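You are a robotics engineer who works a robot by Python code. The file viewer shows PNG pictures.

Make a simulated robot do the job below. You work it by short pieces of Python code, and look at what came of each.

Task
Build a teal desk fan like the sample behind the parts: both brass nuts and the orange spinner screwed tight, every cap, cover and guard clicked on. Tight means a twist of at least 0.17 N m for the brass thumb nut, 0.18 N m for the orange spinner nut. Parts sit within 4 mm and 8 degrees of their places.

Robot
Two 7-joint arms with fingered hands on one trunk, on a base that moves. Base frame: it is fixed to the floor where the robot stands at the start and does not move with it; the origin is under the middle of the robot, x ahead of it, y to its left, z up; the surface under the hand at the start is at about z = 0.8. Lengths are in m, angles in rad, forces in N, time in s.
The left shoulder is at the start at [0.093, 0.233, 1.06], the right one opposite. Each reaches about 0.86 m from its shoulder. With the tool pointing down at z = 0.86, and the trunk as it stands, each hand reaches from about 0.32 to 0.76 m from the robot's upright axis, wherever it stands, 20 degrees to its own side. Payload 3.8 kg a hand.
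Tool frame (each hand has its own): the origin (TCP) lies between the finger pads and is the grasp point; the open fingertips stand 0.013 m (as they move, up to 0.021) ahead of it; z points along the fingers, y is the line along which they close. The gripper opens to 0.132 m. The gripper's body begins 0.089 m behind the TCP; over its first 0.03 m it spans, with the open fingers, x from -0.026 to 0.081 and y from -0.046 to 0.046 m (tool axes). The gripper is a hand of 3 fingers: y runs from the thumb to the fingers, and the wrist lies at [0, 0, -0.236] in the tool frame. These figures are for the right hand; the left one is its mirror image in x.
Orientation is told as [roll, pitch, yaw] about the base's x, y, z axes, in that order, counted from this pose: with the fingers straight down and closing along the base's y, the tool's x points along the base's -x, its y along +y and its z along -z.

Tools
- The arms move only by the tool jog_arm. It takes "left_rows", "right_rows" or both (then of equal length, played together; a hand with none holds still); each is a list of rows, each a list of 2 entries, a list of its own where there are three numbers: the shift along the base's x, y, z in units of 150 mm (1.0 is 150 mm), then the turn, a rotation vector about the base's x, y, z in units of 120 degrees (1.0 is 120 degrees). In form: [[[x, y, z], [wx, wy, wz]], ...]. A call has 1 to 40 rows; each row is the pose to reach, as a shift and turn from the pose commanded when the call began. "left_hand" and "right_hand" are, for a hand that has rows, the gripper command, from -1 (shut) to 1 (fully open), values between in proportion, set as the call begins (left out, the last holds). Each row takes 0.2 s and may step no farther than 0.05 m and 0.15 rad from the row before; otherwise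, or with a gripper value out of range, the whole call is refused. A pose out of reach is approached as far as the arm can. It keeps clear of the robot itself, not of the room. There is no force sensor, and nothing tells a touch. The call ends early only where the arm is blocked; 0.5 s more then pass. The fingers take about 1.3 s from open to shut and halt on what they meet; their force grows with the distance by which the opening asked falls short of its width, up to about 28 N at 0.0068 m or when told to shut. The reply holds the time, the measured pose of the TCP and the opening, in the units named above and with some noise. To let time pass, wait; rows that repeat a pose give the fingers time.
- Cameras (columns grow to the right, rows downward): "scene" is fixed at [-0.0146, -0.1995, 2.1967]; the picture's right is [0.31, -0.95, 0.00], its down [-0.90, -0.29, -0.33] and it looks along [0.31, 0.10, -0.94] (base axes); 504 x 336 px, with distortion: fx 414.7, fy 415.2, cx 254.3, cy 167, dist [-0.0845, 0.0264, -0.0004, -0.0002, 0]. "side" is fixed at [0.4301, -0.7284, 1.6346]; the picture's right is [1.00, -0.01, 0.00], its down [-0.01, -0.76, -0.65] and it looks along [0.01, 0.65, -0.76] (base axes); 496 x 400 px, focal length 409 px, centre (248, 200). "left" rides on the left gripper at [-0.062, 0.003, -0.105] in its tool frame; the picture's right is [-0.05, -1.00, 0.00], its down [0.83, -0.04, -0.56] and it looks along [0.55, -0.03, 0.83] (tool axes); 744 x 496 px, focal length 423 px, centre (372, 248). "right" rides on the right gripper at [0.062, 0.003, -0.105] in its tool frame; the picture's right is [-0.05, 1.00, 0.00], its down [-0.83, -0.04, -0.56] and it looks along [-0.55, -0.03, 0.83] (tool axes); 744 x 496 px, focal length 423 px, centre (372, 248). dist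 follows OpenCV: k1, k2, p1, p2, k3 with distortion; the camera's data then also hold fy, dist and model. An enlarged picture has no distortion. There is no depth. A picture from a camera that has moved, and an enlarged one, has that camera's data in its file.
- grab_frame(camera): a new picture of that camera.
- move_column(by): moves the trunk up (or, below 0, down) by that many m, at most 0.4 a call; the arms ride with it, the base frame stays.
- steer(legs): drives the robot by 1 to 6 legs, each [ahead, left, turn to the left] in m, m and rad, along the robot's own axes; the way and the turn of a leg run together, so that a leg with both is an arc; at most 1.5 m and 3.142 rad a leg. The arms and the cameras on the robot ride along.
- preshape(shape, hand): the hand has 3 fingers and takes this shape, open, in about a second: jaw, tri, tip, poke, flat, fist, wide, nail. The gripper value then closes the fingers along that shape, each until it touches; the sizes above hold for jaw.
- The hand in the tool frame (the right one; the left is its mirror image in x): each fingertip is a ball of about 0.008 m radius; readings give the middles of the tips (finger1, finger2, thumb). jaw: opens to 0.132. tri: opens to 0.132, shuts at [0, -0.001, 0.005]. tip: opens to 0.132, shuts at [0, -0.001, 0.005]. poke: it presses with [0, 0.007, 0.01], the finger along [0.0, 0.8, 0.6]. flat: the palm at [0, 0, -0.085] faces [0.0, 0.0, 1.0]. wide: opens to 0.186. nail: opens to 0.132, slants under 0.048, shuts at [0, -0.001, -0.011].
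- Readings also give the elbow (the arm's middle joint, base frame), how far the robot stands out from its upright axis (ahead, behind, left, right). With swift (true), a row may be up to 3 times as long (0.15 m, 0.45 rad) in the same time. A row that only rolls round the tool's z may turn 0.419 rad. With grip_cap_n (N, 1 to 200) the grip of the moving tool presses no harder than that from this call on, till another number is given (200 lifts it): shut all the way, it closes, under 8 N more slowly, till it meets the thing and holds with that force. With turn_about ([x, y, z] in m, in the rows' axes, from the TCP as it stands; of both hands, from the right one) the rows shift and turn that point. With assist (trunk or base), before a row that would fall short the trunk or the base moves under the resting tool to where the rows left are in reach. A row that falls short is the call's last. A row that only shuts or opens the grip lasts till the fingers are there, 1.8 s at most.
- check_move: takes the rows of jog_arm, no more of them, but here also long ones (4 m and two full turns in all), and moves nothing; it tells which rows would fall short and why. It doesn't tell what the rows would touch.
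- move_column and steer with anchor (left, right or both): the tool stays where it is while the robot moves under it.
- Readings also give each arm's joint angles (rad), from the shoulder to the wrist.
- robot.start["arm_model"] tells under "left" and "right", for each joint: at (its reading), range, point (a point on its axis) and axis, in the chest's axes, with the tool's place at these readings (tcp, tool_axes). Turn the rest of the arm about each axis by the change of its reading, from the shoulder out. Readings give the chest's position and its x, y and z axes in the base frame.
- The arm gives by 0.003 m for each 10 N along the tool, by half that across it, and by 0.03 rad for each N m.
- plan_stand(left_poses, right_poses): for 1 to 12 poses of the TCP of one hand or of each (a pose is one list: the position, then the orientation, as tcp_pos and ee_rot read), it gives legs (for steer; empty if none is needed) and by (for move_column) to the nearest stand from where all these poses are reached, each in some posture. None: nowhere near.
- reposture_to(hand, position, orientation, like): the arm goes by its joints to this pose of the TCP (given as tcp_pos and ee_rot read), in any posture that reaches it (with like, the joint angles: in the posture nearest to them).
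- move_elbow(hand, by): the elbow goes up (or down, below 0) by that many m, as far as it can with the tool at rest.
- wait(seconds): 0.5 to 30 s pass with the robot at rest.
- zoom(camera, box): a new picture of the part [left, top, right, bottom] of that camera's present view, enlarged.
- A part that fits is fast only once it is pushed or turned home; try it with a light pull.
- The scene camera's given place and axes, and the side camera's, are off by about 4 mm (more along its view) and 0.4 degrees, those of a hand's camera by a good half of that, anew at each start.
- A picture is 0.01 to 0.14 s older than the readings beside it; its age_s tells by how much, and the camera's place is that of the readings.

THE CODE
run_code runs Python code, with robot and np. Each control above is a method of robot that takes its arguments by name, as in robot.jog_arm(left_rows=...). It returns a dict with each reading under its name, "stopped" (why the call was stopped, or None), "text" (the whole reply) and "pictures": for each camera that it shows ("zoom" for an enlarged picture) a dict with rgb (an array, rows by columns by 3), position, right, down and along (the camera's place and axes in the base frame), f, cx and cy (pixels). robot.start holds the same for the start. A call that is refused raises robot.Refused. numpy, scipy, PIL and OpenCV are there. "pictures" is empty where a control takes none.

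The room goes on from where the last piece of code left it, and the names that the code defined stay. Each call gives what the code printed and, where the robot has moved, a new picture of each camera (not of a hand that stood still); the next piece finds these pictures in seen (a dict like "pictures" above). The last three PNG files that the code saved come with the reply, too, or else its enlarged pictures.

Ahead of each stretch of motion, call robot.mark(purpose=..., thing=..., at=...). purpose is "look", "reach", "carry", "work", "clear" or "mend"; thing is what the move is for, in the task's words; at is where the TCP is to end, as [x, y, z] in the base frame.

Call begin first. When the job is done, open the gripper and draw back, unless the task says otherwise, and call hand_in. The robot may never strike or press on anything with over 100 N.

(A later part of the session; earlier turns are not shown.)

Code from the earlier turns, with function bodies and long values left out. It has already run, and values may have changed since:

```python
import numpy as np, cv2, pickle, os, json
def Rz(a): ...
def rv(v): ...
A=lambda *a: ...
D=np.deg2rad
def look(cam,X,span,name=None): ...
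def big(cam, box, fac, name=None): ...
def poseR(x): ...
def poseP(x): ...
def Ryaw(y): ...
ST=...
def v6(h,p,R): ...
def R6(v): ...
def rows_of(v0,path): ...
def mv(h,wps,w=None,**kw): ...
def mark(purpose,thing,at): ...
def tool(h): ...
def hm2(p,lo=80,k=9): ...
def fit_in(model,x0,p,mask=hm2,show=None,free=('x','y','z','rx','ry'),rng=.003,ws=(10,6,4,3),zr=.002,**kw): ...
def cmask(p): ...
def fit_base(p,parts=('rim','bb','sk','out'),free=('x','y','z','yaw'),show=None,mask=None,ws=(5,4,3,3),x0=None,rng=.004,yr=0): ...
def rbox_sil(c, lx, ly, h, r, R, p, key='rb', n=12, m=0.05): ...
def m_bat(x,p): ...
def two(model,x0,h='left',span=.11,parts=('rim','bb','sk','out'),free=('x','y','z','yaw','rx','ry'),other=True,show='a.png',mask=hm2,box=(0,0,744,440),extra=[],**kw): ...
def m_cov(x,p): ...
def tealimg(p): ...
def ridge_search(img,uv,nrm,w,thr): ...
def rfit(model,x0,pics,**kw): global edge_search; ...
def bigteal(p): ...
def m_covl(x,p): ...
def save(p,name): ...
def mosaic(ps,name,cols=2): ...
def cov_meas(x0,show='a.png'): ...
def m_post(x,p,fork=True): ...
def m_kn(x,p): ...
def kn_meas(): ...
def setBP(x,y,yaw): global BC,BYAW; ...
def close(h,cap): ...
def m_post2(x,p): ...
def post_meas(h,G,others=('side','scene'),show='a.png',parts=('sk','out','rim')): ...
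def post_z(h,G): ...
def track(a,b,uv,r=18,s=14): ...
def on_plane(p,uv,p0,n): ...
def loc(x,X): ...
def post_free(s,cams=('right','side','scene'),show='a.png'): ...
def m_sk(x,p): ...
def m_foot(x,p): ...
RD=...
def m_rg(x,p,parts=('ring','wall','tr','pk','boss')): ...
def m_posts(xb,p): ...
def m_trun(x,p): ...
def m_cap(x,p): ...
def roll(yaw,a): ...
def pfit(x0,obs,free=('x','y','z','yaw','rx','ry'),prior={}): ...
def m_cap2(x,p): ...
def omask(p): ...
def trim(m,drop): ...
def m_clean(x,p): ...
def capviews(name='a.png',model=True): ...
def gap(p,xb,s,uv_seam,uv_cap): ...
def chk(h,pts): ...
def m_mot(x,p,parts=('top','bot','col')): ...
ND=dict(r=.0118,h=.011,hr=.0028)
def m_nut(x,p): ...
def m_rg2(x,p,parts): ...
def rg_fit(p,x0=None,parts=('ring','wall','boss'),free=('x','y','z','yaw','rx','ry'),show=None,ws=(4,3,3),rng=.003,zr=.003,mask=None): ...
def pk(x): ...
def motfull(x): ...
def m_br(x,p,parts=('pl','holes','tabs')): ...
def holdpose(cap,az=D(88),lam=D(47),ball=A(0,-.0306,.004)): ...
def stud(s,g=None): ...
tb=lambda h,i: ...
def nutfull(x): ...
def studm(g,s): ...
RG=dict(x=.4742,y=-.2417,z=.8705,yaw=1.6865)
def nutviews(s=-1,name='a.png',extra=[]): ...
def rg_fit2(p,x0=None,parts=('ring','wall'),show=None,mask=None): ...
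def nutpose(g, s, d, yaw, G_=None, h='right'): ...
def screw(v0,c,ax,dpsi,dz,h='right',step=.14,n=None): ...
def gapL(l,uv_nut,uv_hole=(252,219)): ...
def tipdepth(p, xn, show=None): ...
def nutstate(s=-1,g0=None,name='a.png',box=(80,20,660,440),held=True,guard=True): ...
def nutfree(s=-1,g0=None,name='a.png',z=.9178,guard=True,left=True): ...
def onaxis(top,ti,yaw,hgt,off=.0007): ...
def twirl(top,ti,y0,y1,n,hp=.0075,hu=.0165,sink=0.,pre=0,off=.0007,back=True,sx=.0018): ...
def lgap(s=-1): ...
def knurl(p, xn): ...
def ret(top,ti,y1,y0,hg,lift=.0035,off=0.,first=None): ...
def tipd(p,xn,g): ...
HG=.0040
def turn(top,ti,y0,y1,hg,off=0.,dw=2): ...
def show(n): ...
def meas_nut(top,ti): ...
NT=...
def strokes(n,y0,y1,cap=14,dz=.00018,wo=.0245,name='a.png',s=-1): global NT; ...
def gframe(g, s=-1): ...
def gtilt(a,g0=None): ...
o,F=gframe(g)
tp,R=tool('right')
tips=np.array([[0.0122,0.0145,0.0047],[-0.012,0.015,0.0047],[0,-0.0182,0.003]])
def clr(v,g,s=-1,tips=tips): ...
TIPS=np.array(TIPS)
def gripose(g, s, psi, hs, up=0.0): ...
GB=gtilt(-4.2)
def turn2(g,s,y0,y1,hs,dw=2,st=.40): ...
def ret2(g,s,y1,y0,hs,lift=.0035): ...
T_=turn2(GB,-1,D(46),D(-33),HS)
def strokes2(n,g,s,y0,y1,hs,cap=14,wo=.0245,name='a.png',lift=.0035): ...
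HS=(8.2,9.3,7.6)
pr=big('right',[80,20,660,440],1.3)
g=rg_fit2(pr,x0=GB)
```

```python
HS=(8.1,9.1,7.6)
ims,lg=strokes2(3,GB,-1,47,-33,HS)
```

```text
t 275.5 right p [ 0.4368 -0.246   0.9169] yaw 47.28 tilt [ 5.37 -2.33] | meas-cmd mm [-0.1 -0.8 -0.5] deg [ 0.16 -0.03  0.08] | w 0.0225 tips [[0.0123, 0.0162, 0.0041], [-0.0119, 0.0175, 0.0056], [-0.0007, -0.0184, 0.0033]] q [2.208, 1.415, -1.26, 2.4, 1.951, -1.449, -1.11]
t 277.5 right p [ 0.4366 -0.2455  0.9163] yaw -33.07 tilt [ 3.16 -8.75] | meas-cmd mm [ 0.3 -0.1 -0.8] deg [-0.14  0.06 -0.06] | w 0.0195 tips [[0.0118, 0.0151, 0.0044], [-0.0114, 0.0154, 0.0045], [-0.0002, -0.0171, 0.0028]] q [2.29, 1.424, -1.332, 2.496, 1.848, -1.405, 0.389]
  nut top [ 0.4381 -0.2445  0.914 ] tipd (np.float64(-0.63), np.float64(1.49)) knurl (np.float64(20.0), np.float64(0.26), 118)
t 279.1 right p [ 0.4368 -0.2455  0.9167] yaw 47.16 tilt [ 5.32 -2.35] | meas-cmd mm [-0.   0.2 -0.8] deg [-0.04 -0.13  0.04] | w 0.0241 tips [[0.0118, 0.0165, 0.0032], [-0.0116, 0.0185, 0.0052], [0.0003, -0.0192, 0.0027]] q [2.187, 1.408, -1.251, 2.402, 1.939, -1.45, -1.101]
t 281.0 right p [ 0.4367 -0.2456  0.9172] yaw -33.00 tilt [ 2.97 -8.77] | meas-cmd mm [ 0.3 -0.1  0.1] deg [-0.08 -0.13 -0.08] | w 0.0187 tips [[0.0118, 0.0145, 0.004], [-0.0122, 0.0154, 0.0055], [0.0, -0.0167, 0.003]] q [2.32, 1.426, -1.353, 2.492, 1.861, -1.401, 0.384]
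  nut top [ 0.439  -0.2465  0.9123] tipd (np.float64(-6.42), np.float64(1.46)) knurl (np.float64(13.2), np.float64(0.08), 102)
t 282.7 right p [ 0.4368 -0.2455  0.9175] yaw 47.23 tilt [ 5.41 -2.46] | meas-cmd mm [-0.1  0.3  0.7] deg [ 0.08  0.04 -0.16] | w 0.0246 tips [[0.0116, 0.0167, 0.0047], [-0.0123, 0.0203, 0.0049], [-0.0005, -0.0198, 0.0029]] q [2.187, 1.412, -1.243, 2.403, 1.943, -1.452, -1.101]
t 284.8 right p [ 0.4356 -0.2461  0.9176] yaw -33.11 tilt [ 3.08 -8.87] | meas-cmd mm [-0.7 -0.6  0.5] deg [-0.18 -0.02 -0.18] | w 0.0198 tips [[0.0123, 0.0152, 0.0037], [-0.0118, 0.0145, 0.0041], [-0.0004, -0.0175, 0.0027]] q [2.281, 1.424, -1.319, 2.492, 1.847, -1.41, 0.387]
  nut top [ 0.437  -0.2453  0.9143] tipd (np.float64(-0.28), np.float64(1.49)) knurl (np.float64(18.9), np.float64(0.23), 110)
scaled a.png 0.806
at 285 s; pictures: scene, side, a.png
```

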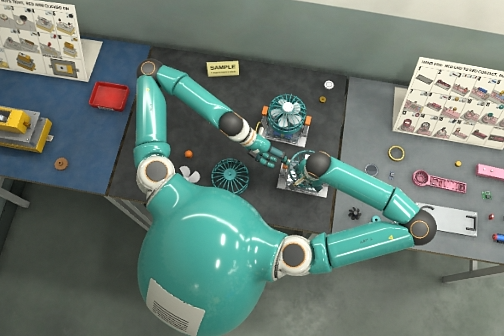

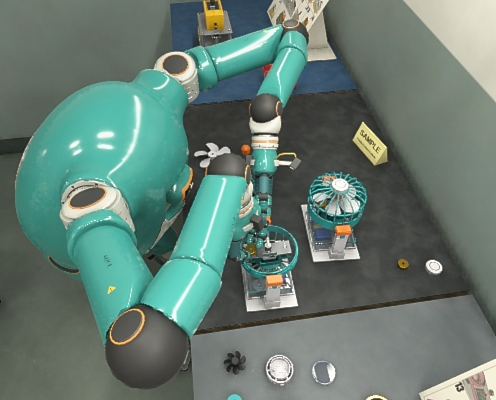

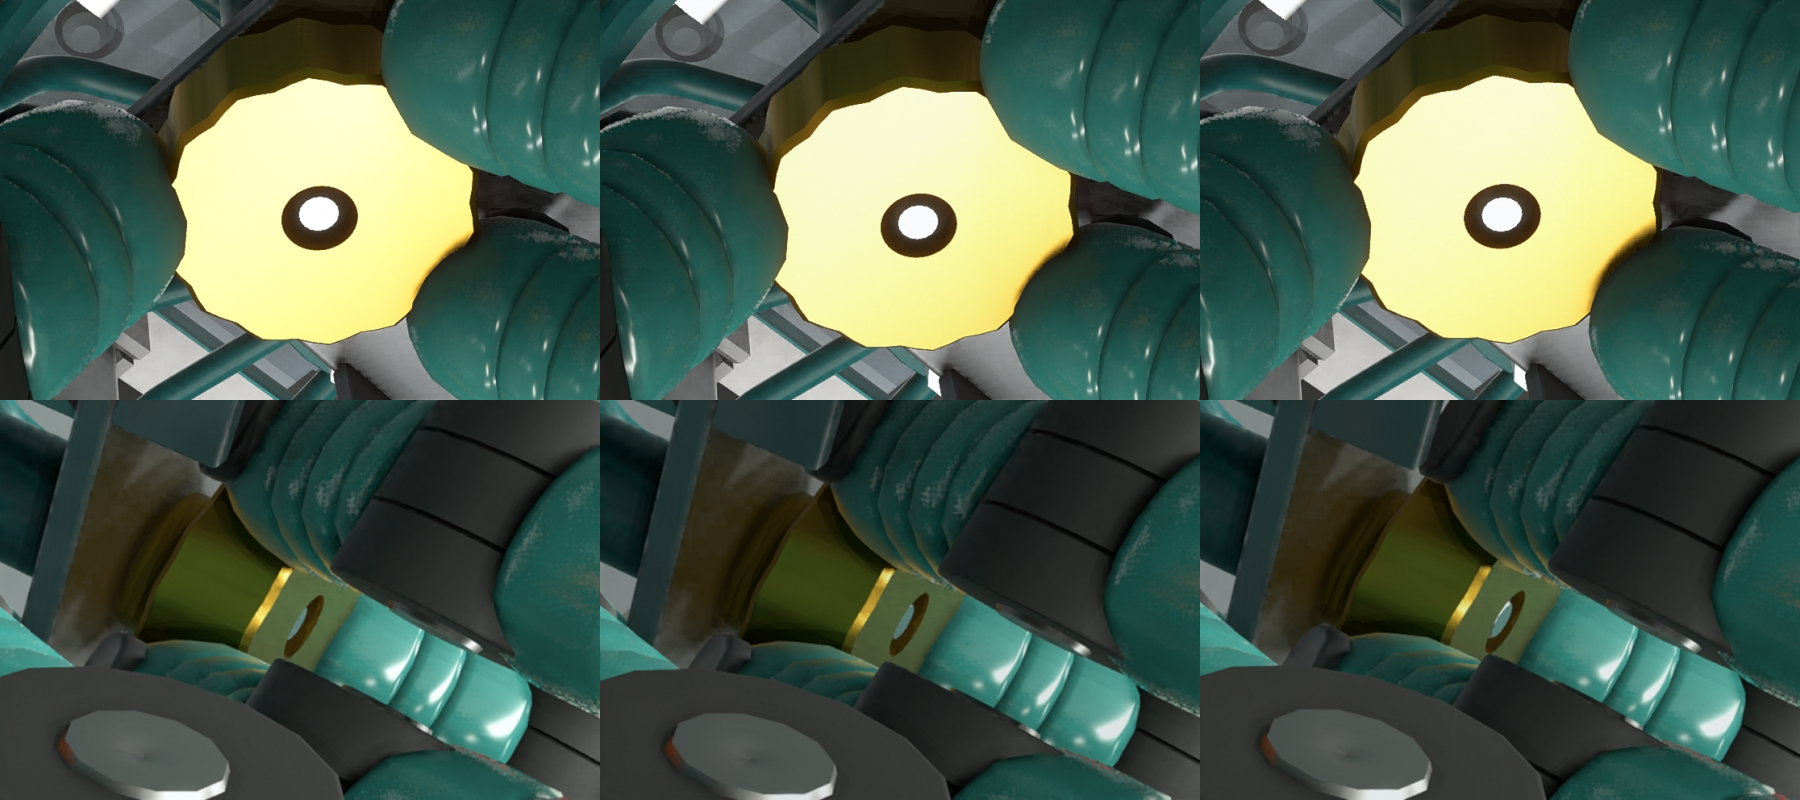

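```python
HS=(8.0,9.1,7.4)
ims,lg=strokes2(2,GB,-1,46,-33,HS,cap=16)
```

```text
t 286.5 right p [ 0.4368 -0.2457  0.9176] yaw 46.11 tilt [ 5.78 -2.31] | meas-cmd mm [-0.  -0.2  0.9] deg [-0.16  0.01  0.22] | w 0.0246 tips [[0.0117, 0.0186, 0.0041], [-0.0112, 0.0184, 0.0049], [0.0, -0.0186, 0.0027]] q [2.168, 1.412, -1.227, 2.398, 1.943, -1.456, -1.087]
t 288.6 right p [ 0.436  -0.2446  0.9156] yaw -33.04 tilt [ 3.1  -9.12] | meas-cmd mm [-0.3  0.9 -1.4] deg [-0.12 -0.09 -0.09] | w 0.0187 tips [[0.0118, 0.0136, 0.0045], [-0.0119, 0.0146, 0.005], [0.0002, -0.0176, 0.0018]] q [2.309, 1.424, -1.347, 2.499, 1.845, -1.396, 0.393]
  nut top [ 0.4356 -0.2431  0.9137] tipd (np.float64(-0.13), np.float64(1.47)) knurl (np.float64(20.6), np.float64(0.25), 114)
t 290.3 right p [ 0.4371 -0.2453  0.9172] yaw 46.30 tilt [ 5.75 -2.45] | meas-cmd mm [0.5 0.7 0.3] deg [ 0.19 -0.03 -0.02] | w 0.0242 tips [[0.0115, 0.0168, 0.0027], [-0.0123, 0.0191, 0.005], [0.0001, -0.02, 0.0025]] q [2.185, 1.417, -1.248, 2.405, 1.941, -1.443, -1.093]
t 292.2 right p [ 0.4349 -0.2446  0.9154] yaw -33.12 tilt [ 3.2  -9.11] | meas-cmd mm [-1.4  0.8 -1.6] deg [-0.2   0.01 -0.08] | w 0.0191 tips [[0.0119, 0.0141, 0.0037], [-0.012, 0.0151, 0.0043], [-0.0002, -0.018, 0.0035]] q [2.3, 1.426, -1.346, 2.503, 1.84, -1.395, 0.394]
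  nut top [ 0.4359 -0.2441  0.9134] tipd (np.float64(0.04), np.float64(1.48)) knurl (np.float64(24.4), np.float64(0.25), 117)
at 292 s; pictures: scene, side, a.png
```

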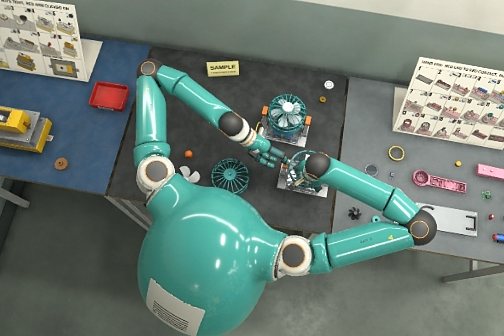

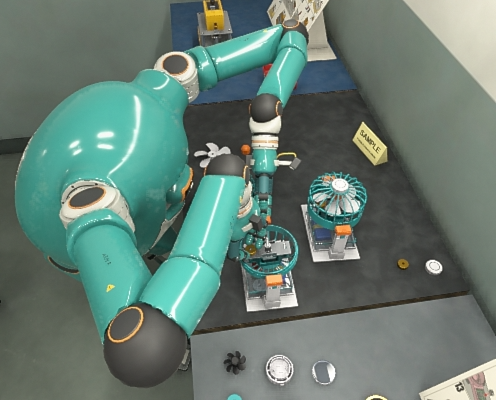

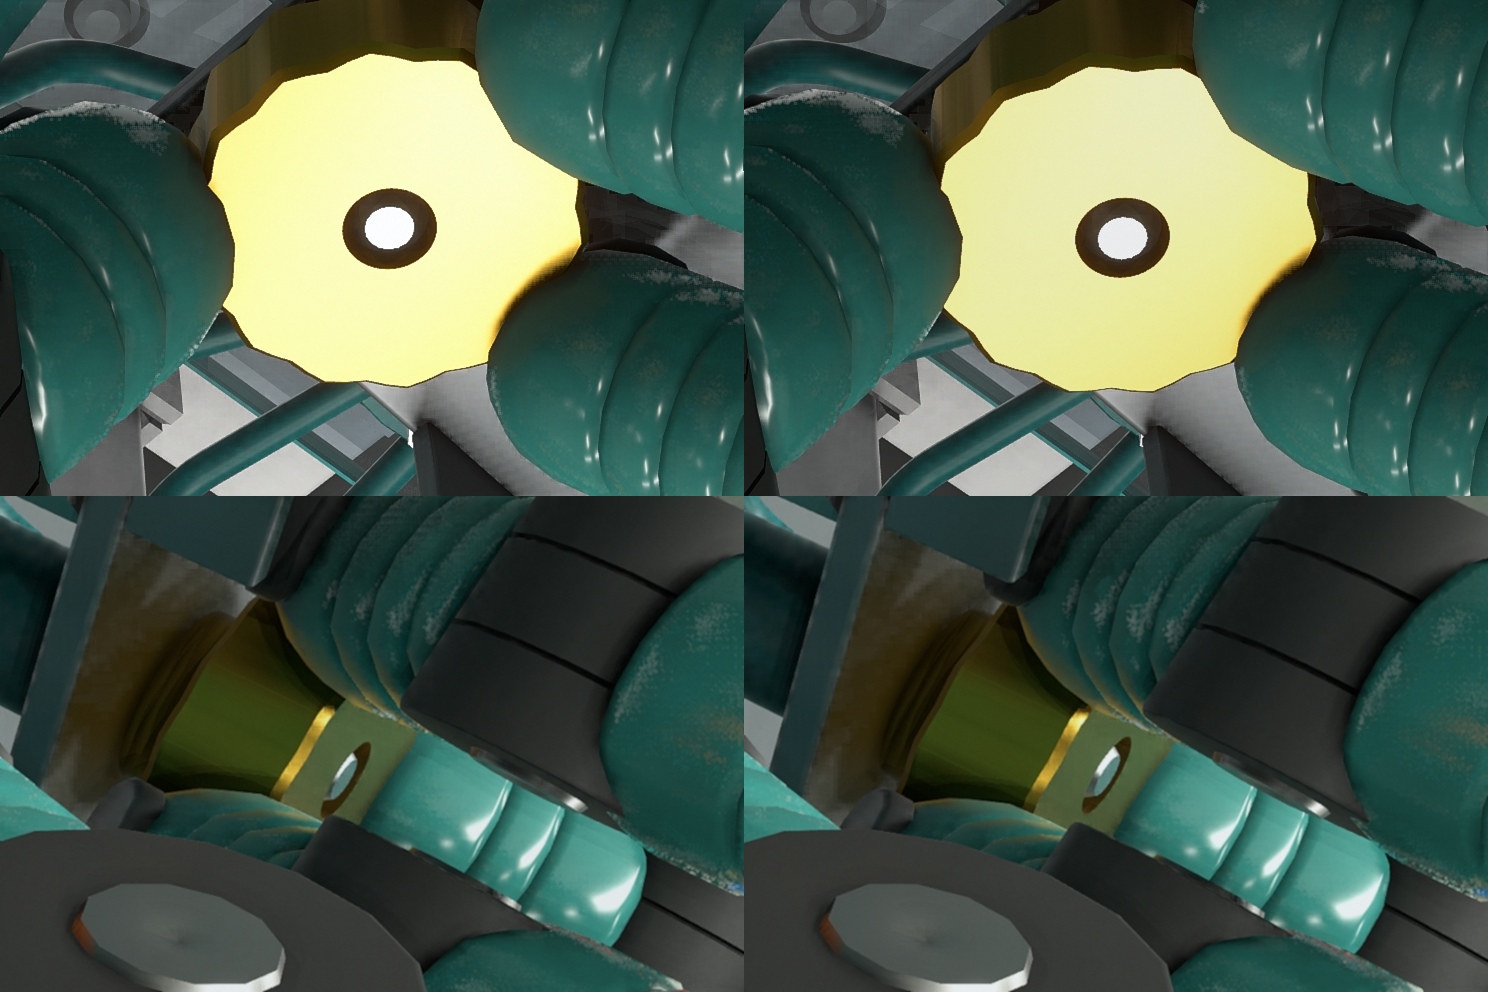

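```python
def meas2(g,s,h=.007):
    o,F=gframe(g,s); top=o+F[:,2]*h; ti=(g['rx'],g['ry'])
    x0=dict(rx=ti[0],ry=ti[1],yaw=0); c=top-F[:,2]*ND['h']; x0.update(x=c[0],y=c[1],z=c[2]); out=[]
    for k in range(2):
        pn=look('right',top,.045)
        xn=fit_in(m_nut,x0,[pn],free=['x','y','z'],ws=(6,4,3),mask=hm2,prior=dict(z=.001),zr=0,rng=.0035,verbose=False)
        d,r=tipd(pn,xn,x0); kn=knurl(pn,xn)
        if kn[1]>.12: break
    print('  nut top',np.round(poseP(xn)+F[:,2]*ND['h'],4),'tipd',float(d),float(r),'knurl',[float(k) for k in kn]); return pn,float(d),kn
def run_down(n,g,s,y0,y1,hs,d0,cap=16,wo=.0245,name='a.png',lift=.0035):
    ims=[];lg=[]
    for k in range(n):
        ya=ST['cmd']['right'][3]
        mv('right',ret2(g,s,ya,D(y0),hs,lift),wo,swift=True)
        mv('right',turn2(g,s,D(y0),D(y1),hs),.011,grip_cap_n=cap,contact='right',swift=True)
        pn,d,kn=meas2(g,s); ims.append(pn); lg.append(lgap(s))
        if d-d0<.09 or d-d0>.4: print('advance',d-d0); break
        d0=d
    i=sorted(set([0,len(ims)//2,len(ims)-1])); mosaic([ims[k] for k in i]+[lg[k] for k in i],name,len(i)); return d
dl=run_down(4,GB,-1,46,-33,HS,.04)
```

```text
t 293.9 right p [ 0.4369 -0.2461  0.917 ] yaw 46.33 tilt [ 5.9 -2.5] | meas-cmd mm [ 0.1 -0.8 -0. ] deg [ 0.24  0.23 -0.12] | w 0.0228 tips [[0.0119, 0.0163, 0.0046], [-0.0123, 0.0176, 0.0055], [-0.0004, -0.0204, 0.0035]] q [2.182, 1.421, -1.246, 2.405, 1.941, -1.44, -1.096]
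t 295.7 right p [ 0.4358 -0.2446  0.9165] yaw -33.17 tilt [ 3.16 -9.13] | meas-cmd mm [-0.6  0.9 -0.5] deg [-0.24 -0.03 -0.1 ] | w 0.0192 tips [[0.0114, 0.0141, 0.0035], [-0.0121, 0.0159, 0.0044], [0.0, -0.0176, 0.0036]] q [2.283, 1.424, -1.325, 2.503, 1.838, -1.403, 0.398]
  nut top [ 0.4372 -0.2436  0.914 ] tipd 0.19 1.49 knurl [25.2, 0.25, 110.0]
t 297.4 right p [ 0.4372 -0.2458  0.9172] yaw 46.18 tilt [ 5.82 -2.42] | meas-cmd mm [ 0.6 -0.2  0.2] deg [-0.04  0.09  0.02] | w 0.0233 tips [[0.0127, 0.0155, 0.0032], [-0.0122, 0.019, 0.005], [-0.0003, -0.0193, 0.004]] q [2.182, 1.419, -1.25, 2.405, 1.937, -1.44, -1.091]
t 299.2 right p [ 0.434  -0.2441  0.9161] yaw -32.06 tilt [ 2.98 -8.84] | meas-cmd mm [-2.4  1.3 -0.9] deg [ 0.86 -0.21  0.19] | w 0.0188 tips [[0.0122, 0.0106, 0.0017], [-0.0119, 0.0188, 0.0047], [-0.0002, -0.0153, 0.0031]] q [2.302, 1.421, -1.34, 2.501, 1.848, -1.401, 0.379]
  nut top [ 0.4394 -0.245   0.9132] tipd 0.26 1.51 knurl [24.2, 0.17, 102.0]
advance 0.07
at 299 s; pictures: scene, side, a.png
```

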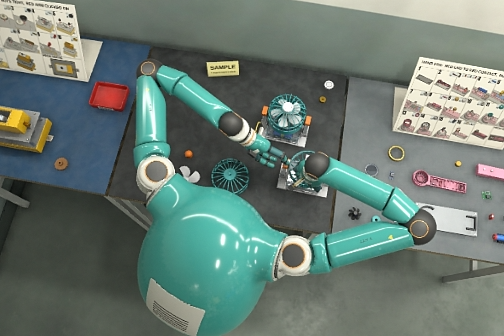

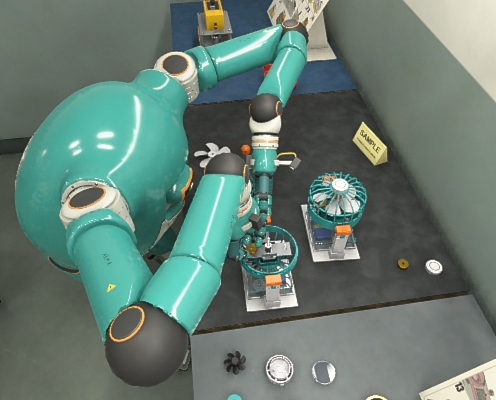

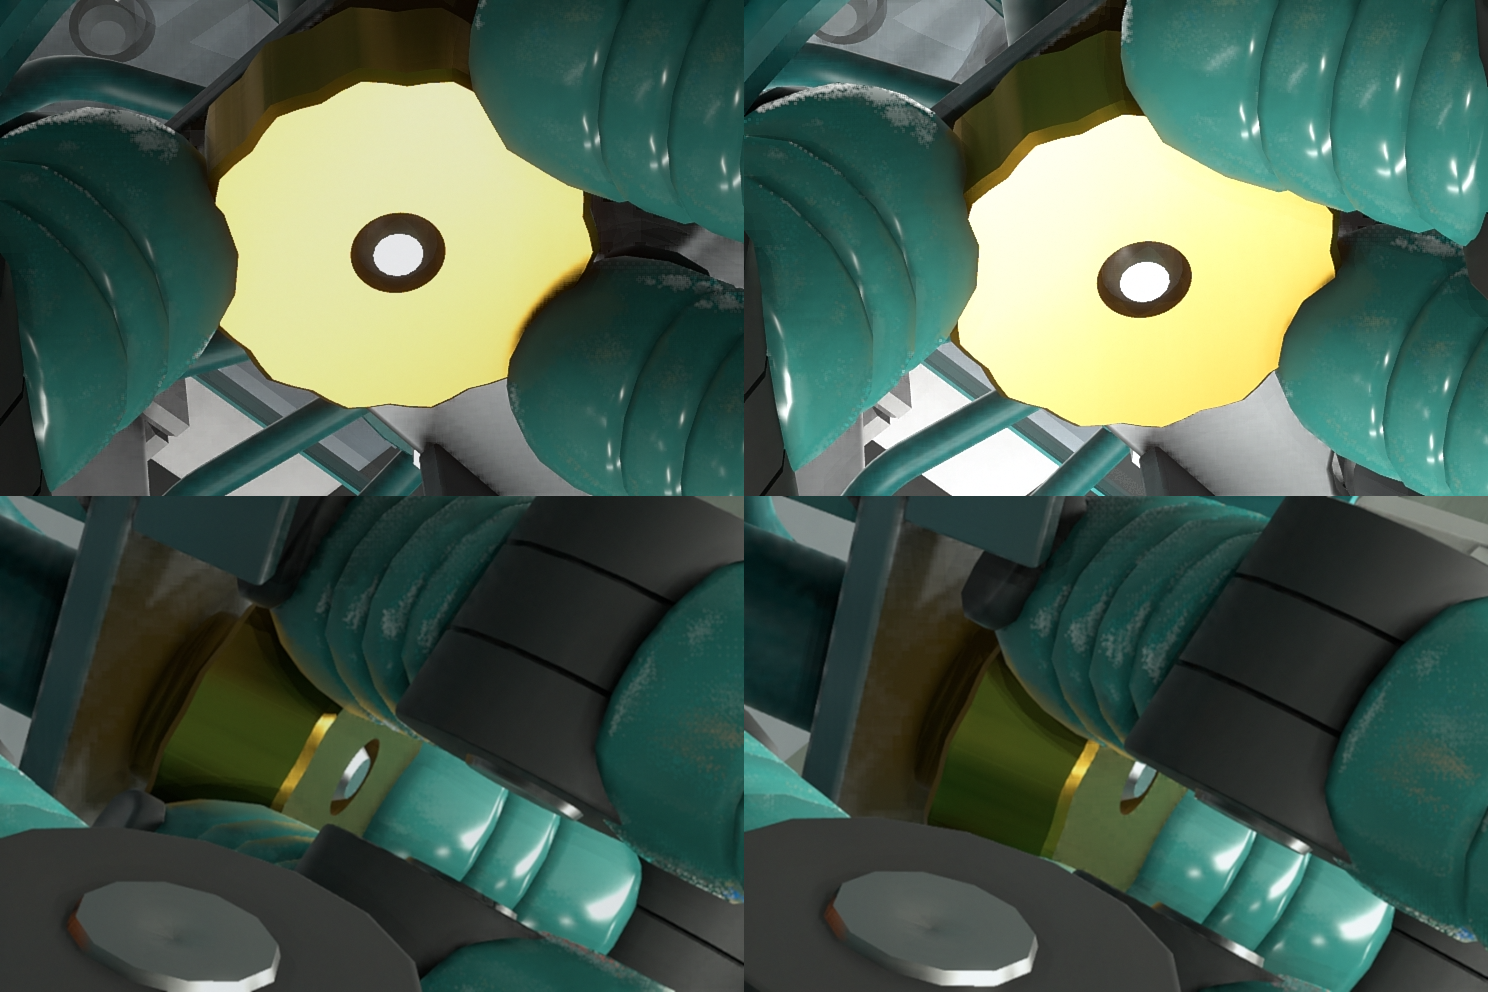

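```python
pr=big('right',[80,0,700,440],1.8); sh=[]; g=rg_fit2(pr,x0=GB,show=sh); print(np.degrees([g['rx'],g['ry']]))
save(pr,'a.png'); save(big('left',[150,0,744,400],1.8),'b.png')
r=ST['r']; print({k:v for k,v in r.items() if k not in('pictures','text')})
```

```text
{'x': 0.47525, 'y': -0.24124, 'z': 0.87048, 'yaw': 1.6865, 'rx': -0.00047, 'ry': -0.01302} med res 0.47 px, inl 0.87 n 178 sd [0.11 0.07 0.12 2.16 1.6 ]
[-0.027 -0.746]
{'stopped': None, 't': 299.2, 'left_tcp_pos': [0.4673, -0.1424, 0.8997], 'left_ee_rot': [-0.769, -0.006, -0.054], 'left_width': 0.0428, 'left_shape': 'jaw', 'left_fingertips': [[-0.0123, 0.0297, 0.0048], [0.0125, 0.0299, 0.0056], [0.0, -0.0313, 0.0045]], 'left_joint angles': [1.969, 1.155, -1.255, 2.442, -1.777, 0.798, 0.445], 'left_elbow': [0.5543, 0.3102, 1.0832], 'right_tcp_pos': [0.434, -0.2448, 0.9158], 'right_ee_rot': [0.126, -0.103, -0.566], 'right_width': 0.0188, 'right_shape': 'jaw', 'right_fingertips': [[0.0122, 0.0106, 0.0017], [-0.0119, 0.0188, 0.0047], [-0.0002, -0.0153, 0.0031]], 'right_joint angles': [2.302, 1.421, -1.34, 2.501, 1.848, -1.401, 0.379], 'right_elbow': [0.3143, -0.5448, 1.1612], "right joints allow a turn about the tool's z of": [2.618, -3.316], 'trunk travel left (down, up)': [-0.345, 0.137], 'robot x, y, heading': [0.1184, -0.0285, -0.206], 'stands out': [0.436, 0.28, 0.483, 0.53], 'chest position': [0.1646, -0.0404, 1.0425], 'chest axes': [[0.8529, -0.1749, -0.4919], [0.2008, 0.9796, -0.0002], [0.4819, -0.0986, 0.8706]]}
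at 299 s; pictures: a.png, b.png
```

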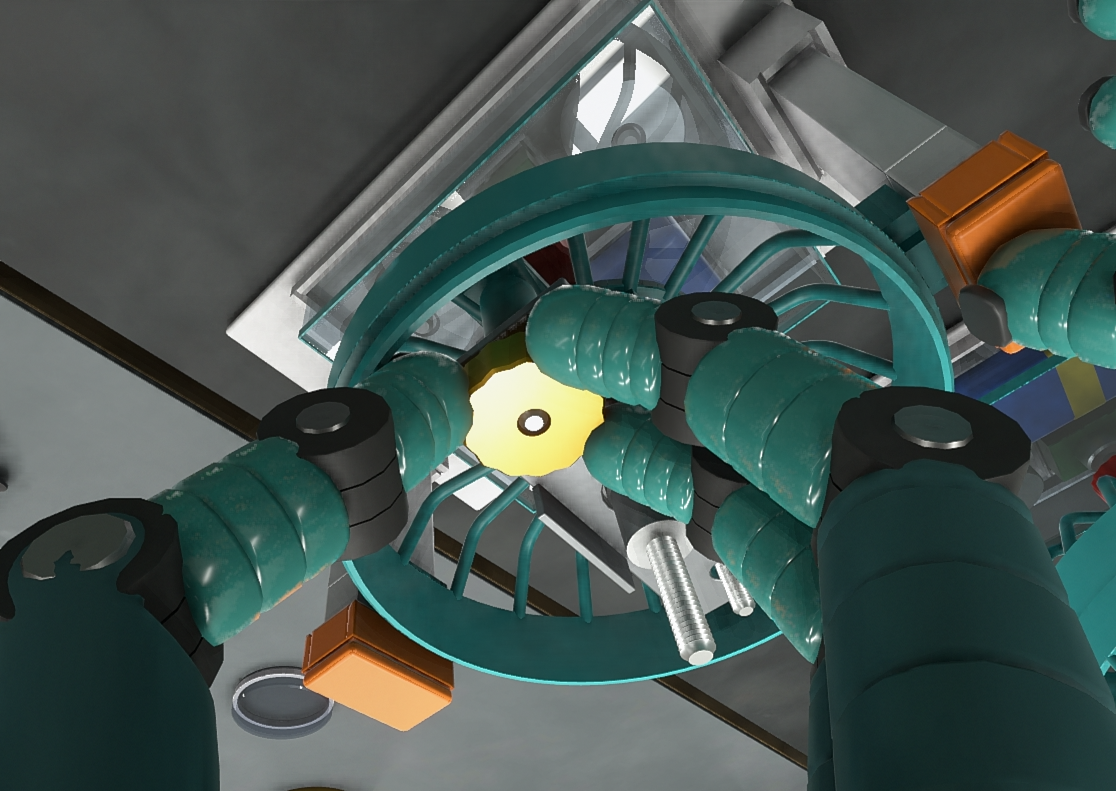

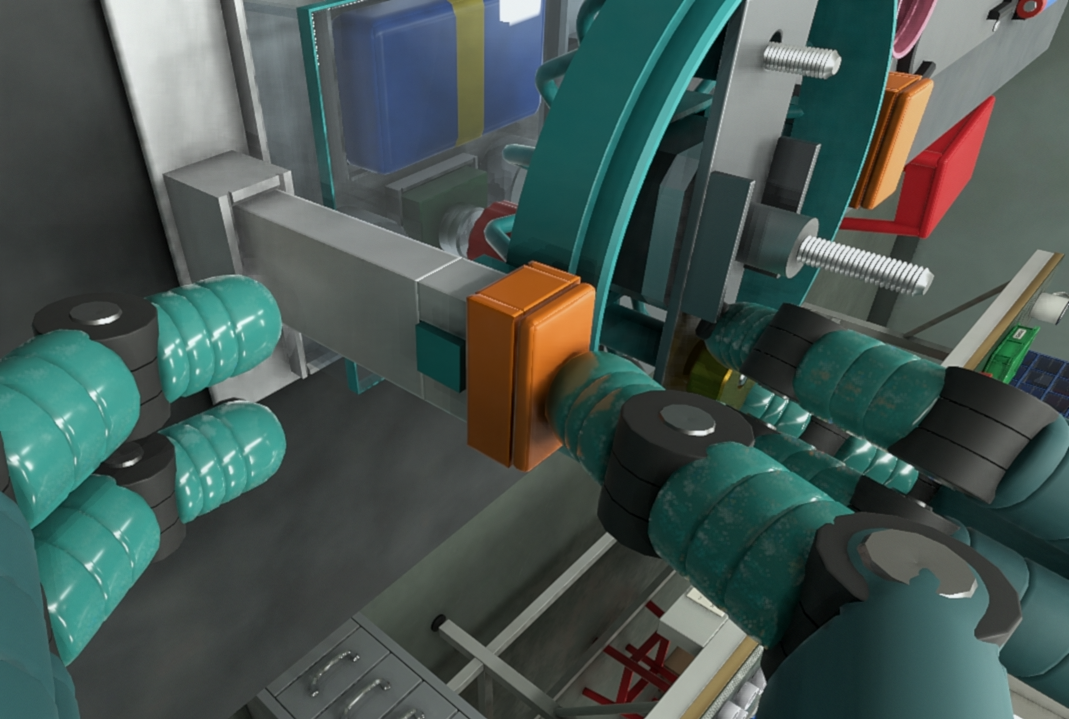

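```python
rr=[robot.grab_frame(camera='side') for k in range(6)]
print([r.get('right_ee_rot') for r in rr]); print([r.get('right_tcp_pos') for r in rr]); print(rr[-1].get('t'))
def clr2(v,g,s,dy=0):
    o,F=gframe(g,s); out=[]
    for t in TIPS:
        sg=np.sign(t[1]); c=t+A(0,sg*dy,0); pts=[(c,8)]+[(c+A(e*.0035,sg*.0055,.0078),1.2) for e in (-1,0,1)]+[(c+A(0,sg*.0065,-.005),8.5),(c+A(0,sg*.013,-.010),9)]; dd=[]
        for q0,rad in pts:
            p=(v[:3]+R6(v)@q0-o)@F*1000
            q=A(np.clip(p[0],-51,-21),np.sign(p[1])*np.clip(abs(p[1]),13.9,15.9),min(p[2],3.1)); dt=np.linalg.norm(p-q)-rad
            rr=np.hypot(p[0]+36,p[1]); dr=np.hypot(max(58.8-rr,0),max(p[2],0))-rad; dd.append((dt,dr))
        out.append(np.min(dd,0))
    return np.array(out)
G3=gtilt(-3.5); G3['x']-=.0005; G3['y']+=.0005
for hs in ((7.,6.,5.5),(6,5,5)):
  for th in (120,112,104,96,88,58,50):
    v=gripose(G3,-1,D(th-83.7),hs); print(hs,th,'closed',clr2(v,G3,-1).round(1).tolist(),'open',clr2(v,G3,-1,.003).round(1).min(0))
```

```text
[None, None, None, None, None, None]
[None, None, None, None, None, None]
None
(7.0, 6.0, 5.5) 120 closed [[31.7, -1.2], [10.4, 10.8], [3.8, 19.6]] open [ 2.9 -1.2]
(7.0, 6.0, 5.5) 112 closed [[30.3, -1.2], [7.8, 12.6], [6.4, 16.2]] open [ 5.8 -1.2]
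(7.0, 6.0, 5.5) 104 closed [[28.6, -1.2], [5.2, 14.9], [8.9, 13.2]] open [ 6.5 -1.1]
(7.0, 6.0, 5.5) 96 closed [[26.8, 0.3], [2.9, 17.5], [11.5, 10.5]] open [ 3.7 -1. ]
(7.0, 6.0, 5.5) 88 closed [[24.8, 2.1], [0.9, 20.5], [14.0, 8.4]] open [1. 1.]
(7.0, 6.0, 5.5) 58 closed [[15.0, 9.4], [0.4, 32.3], [23.0, 2.6]] open [-1.7  0.6]
(7.0, 6.0, 5.5) 50 closed [[12.1, 11.6], [1.8, 33.6], [25.1, 1.4]] open [-0.2 -1.1]
(6, 5, 5) 120 closed [[31.7, -1.2], [10.3, 9.8], [3.6, 19.5]] open [ 2.8 -1.3]
(6, 5, 5) 112 closed [[30.2, -1.2], [7.6, 11.6], [6.3, 16.1]] open [ 5.8 -1.2]
(6, 5, 5) 104 closed [[28.5, -1.2], [5.1, 14.0], [8.8, 13.0]] open [ 6.4 -1.2]
(6, 5, 5) 96 closed [[26.7, 0.3], [2.7, 16.7], [11.4, 10.4]] open [ 3.4 -1. ]
(6, 5, 5) 88 closed [[24.7, 2.2], [0.6, 19.7], [14.0, 8.2]] open [0.7 1. ]
(6, 5, 5) 58 closed [[14.6, 9.0], [-0.7, 32.2], [23.0, 2.3]] open [-2.2  0.5]
(6, 5, 5) 50 closed [[11.6, 11.2], [0.8, 33.5], [25.0, 1.3]] open [-0.2 -1.2]
at 299 s; pictures: none, as the robot has not moved
```

```python
H2=(7.0,6.0,5.5); ya=ST['cmd']['right'][3]; y0,y1=D(106-83.7),D(87-83.7)
P_=np.array([gripose(G3,-1,ya,HS,.0025)]+[gripose(G3,-1,ya+(y0-ya)*f,HS,z) for f,z in ((.15,.0035),(.55,.0035),(.9,.002))]+[gripose(G3,-1,y0,H2)])
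mark('work','brass thumb nut (tighten)',P_[-1][:3])
mv('right',P_,.0245,swift=True)
pa,d,kn=meas2(G3,-1,.0065); pra=big('right',[80,0,700,440],1.3); ga=rg_fit2(pra,x0=G3); print(np.degrees([ga['rx'],ga['ry']]))
P_=np.array([gripose(G3,-1,y0,H2)]*3+[gripose(G3,-1,y0+(y1-y0)*f,H2) for f in (.2,.5,.8,1)])
mv('right',P_,.010,grip_cap_n=18,contact='right')
pb,d,kn=meas2(G3,-1,.0065); prb=big('right',[80,0,700,440],1.3); gb=rg_fit2(prb,x0=G3); print(np.degrees([gb['rx'],gb['ry']]))
mosaic([pa,pb,pra,prb],'a.png'); save(lgap(),'b.png')
```

```text
t 300.8 right p [ 0.4377 -0.2452  0.9151] yaw 22.39 tilt [3.79 0.54] | meas-cmd mm [ 0.2  0.6 -0.9] deg [-0.07 -0.    0.14] | w 0.0245 tips [[0.0118, 0.0141, 0.0029], [-0.0123, 0.0216, 0.005], [-0.0005, -0.0208, 0.0031]] q [2.22, 1.37, -1.297, 2.36, 1.97, -1.477, -0.674]
  nut top [ 0.4388 -0.2447  0.9143] tipd 0.23 1.49 knurl [25.0, 0.24, 185.0]
{'x': 0.47807, 'y': -0.23995, 'z': 0.87138, 'yaw': 1.6865, 'rx': 0.00713, 'ry': -0.06601} med res 0.40 px, inl 0.89 n 200 sd [0.13 0.07 0.14 2.03 2.27]
[ 0.4086 -3.7824]
t 302.6 right p [ 0.437  -0.246   0.9151] yaw 3.62 tilt [ 4.72 -0.61] | meas-cmd mm [-0.5 -0.4 -0.4] deg [ 0.18 -0.18  0.23] | w 0.0193 tips [[0.0116, 0.013, 0.0045], [-0.0121, 0.0153, 0.005], [0.0, -0.018, 0.0035]] q [2.227, 1.395, -1.306, 2.381, 1.96, -1.449, -0.354]
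  nut top [ 0.4388 -0.245   0.9133] tipd 0.25 1.51 knurl [22.8, 0.23, 141.0]
{'x': 0.47662, 'y': -0.24106, 'z': 0.87101, 'yaw': 1.6865, 'rx': 0.00517, 'ry': -0.05181} med res 0.36 px, inl 0.93 n 192 sd [0.13 0.07 0.13 2.1  2.14]
[ 0.296  -2.9684]
at 303 s; pictures: scene, right, side, a.png, b.png
```

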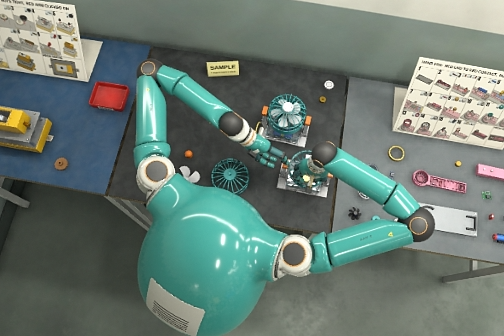

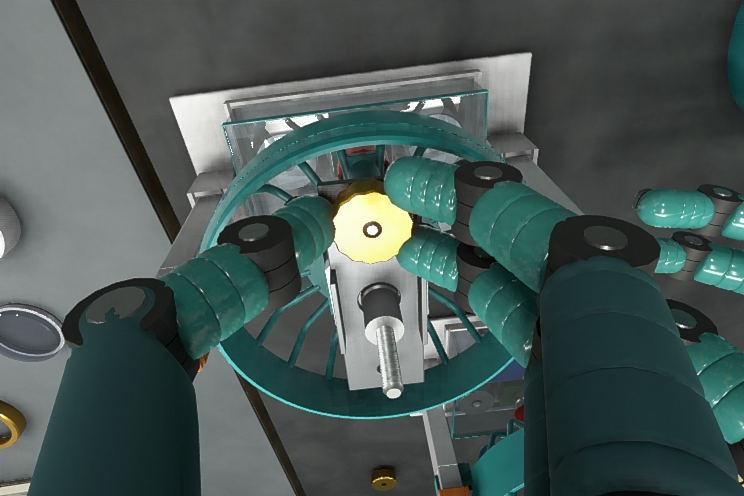

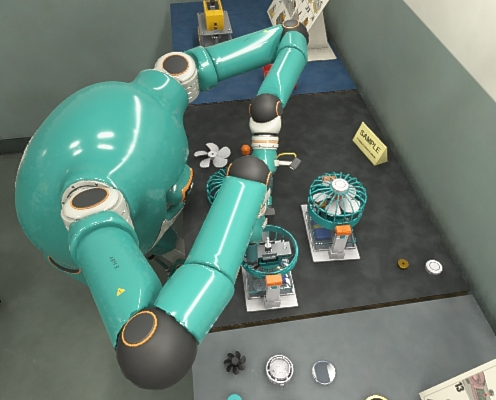

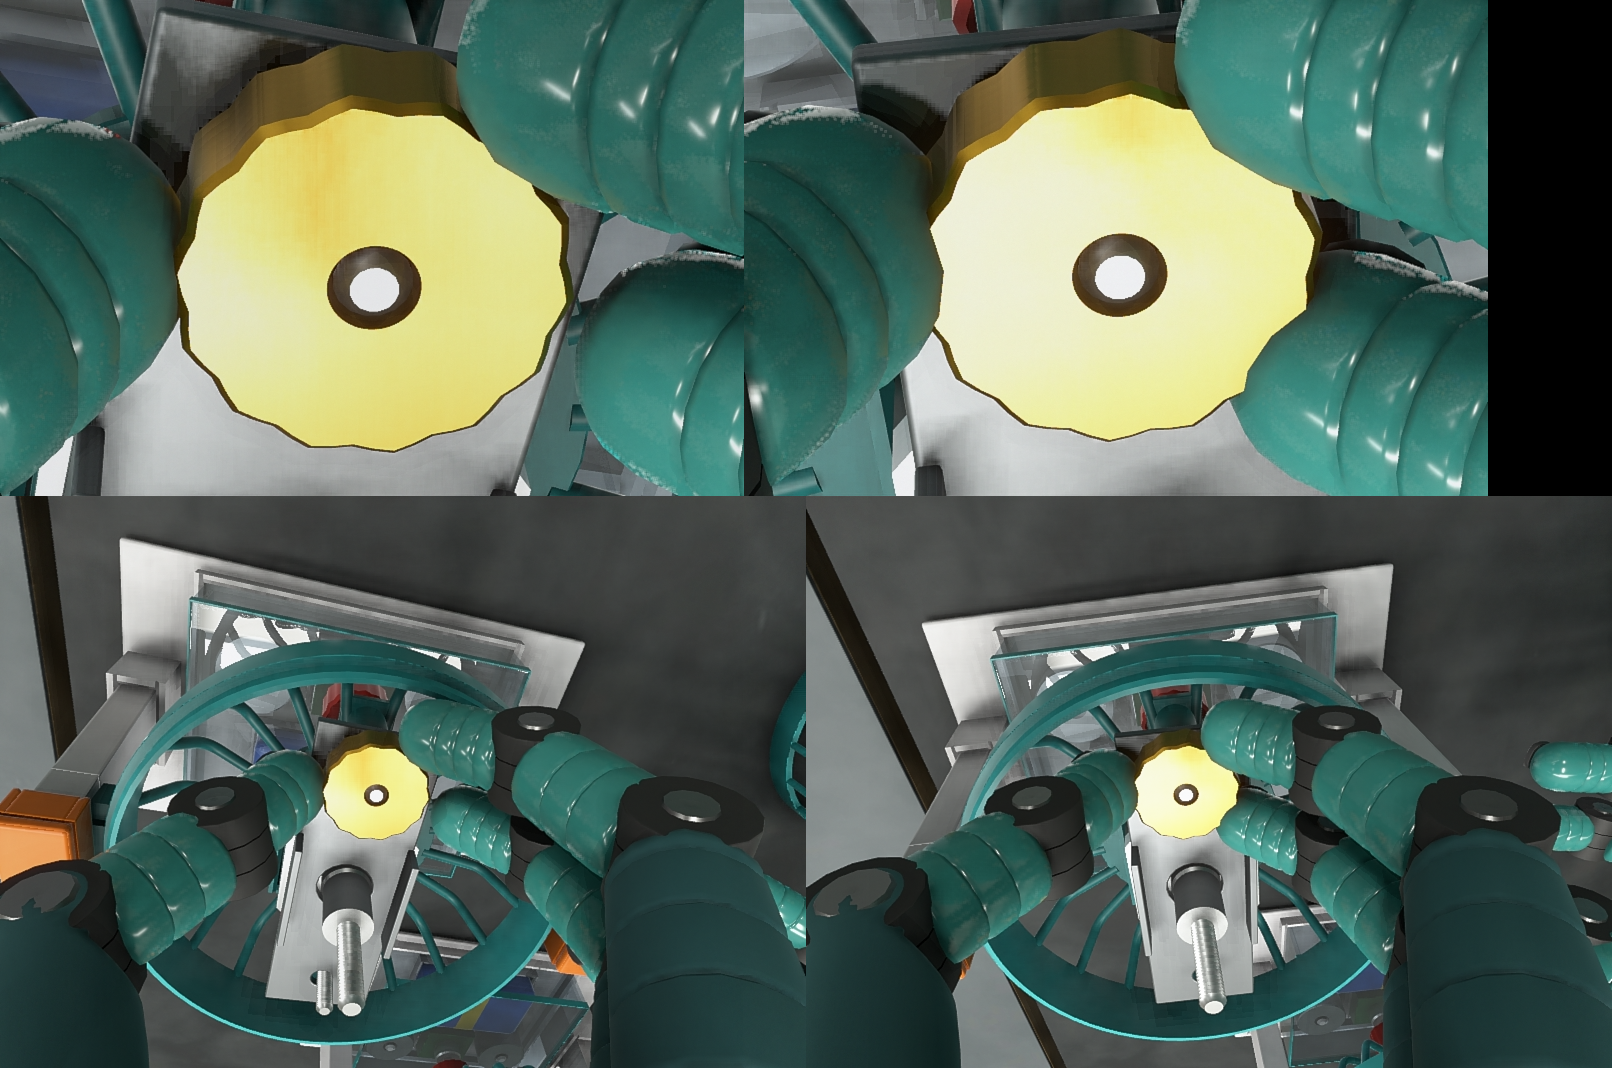

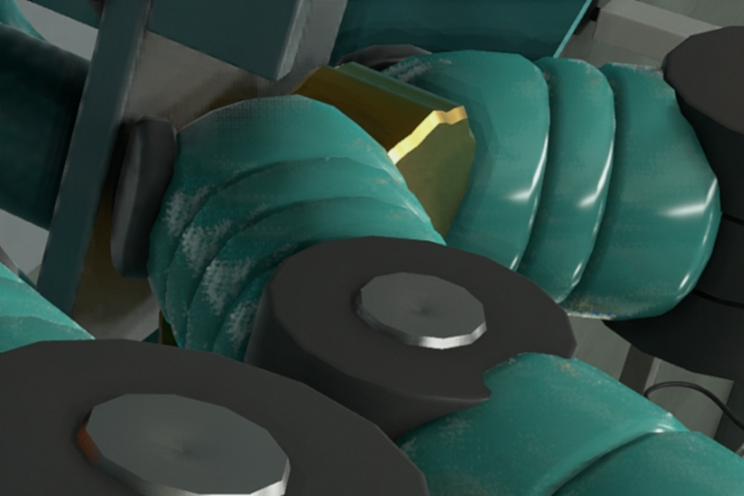

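```python
ya=ST['cmd']['right'][3]; y0,y1=D(100-83.7),D(87-83.7); H2=(6.5,6.0,5.5)
P_=np.array([gripose(G3,-1,ya,H2)]+[gripose(G3,-1,ya+(y0-ya)*f,H2) for f in (.1,.6,1)])
mv('right',P_,.0235)
p0,d,kn=meas2(G3,-1,.0065)
mv('right',P_[-1:].repeat(2,0),.010,grip_cap_n=20,contact='right')
pa,d,kn=meas2(G3,-1,.0065); pra=big('right',[80,0,700,440],1.3); ga=rg_fit2(pra,x0=G3); print(np.degrees([ga['rx'],ga['ry']]))
P_=np.array([gripose(G3,-1,y0+(y1-y0)*f,H2) for f in (.3,.7,1)])
mv('right',P_,contact='right')
pb,d,kn=meas2(G3,-1,.0065); prb=big('right',[80,0,700,440],1.3); gb=rg_fit2(prb,x0=G3); print(np.degrees([gb['rx'],gb['ry']]))
mosaic([pa,pb,pra,prb],'a.png')
```

```text
t 303.9 right p [ 0.4372 -0.2456  0.9152] yaw 16.34 tilt [ 4.14 -1.13] | meas-cmd mm [-0.8 -0.4 -0.9] deg [-0.3   0.11  0.08] | w 0.0233 tips [[0.0115, 0.0149, 0.0037], [-0.0125, 0.0169, 0.0051], [0.0012, -0.0198, 0.0033]] q [2.215, 1.388, -1.3, 2.388, 1.943, -1.452, -0.56]
  nut top [ 0.4369 -0.2454  0.9157] tipd 0.2 1.47 knurl [23.9, 0.23, 189.0]
t 304.8 right p [ 0.4372 -0.2457  0.9146] yaw 16.09 tilt [ 4.21 -1.06] | meas-cmd mm [-0.3 -0.2 -0.8] deg [-0.33  0.1   0.09] | w 0.0202 tips [[0.0118, 0.0131, 0.0044], [-0.0119, 0.016, 0.005], [-0.0003, -0.0187, 0.0024]] q [2.215, 1.386, -1.3, 2.386, 1.943, -1.452, -0.559]
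  nut top [ 0.4367 -0.2448  0.9153] tipd 0.24 1.48 knurl [23.6, 0.24, 137.0]
{'x': 0.47662, 'y': -0.24031, 'z': 0.87124, 'yaw': 1.6865, 'rx': 0.00827, 'ry': -0.06503} med res 0.35 px, inl 0.89 n 192 sd [0.16 0.07 0.15 2.06 2.33]
[ 0.4737 -3.7258]
t 305.9 right p [ 0.4369 -0.2456  0.9156] yaw 3.44 tilt [ 4.31 -1.87] | meas-cmd mm [-0.5 -0.1  0.2] deg [ 0.01 -0.23  0.18] | w 0.0205 tips [[0.0119, 0.0123, 0.0033], [-0.0121, 0.0156, 0.0044], [-0.0003, -0.0187, 0.0024]] q [2.224, 1.393, -1.307, 2.396, 1.934, -1.442, -0.332]
  nut top [ 0.4392 -0.2445  0.9141] tipd 0.26 1.51 knurl [22.5, 0.23, 141.0]
{'x': 0.47642, 'y': -0.24062, 'z': 0.87171, 'yaw': 1.6865, 'rx': 0.00442, 'ry': -0.04145} med res 0.35 px, inl 0.92 n 189 sd [0.14 0.07 0.14 2.07 2.17]
[ 0.253  -2.3748]
at 306 s; pictures: scene, side, a.png
```

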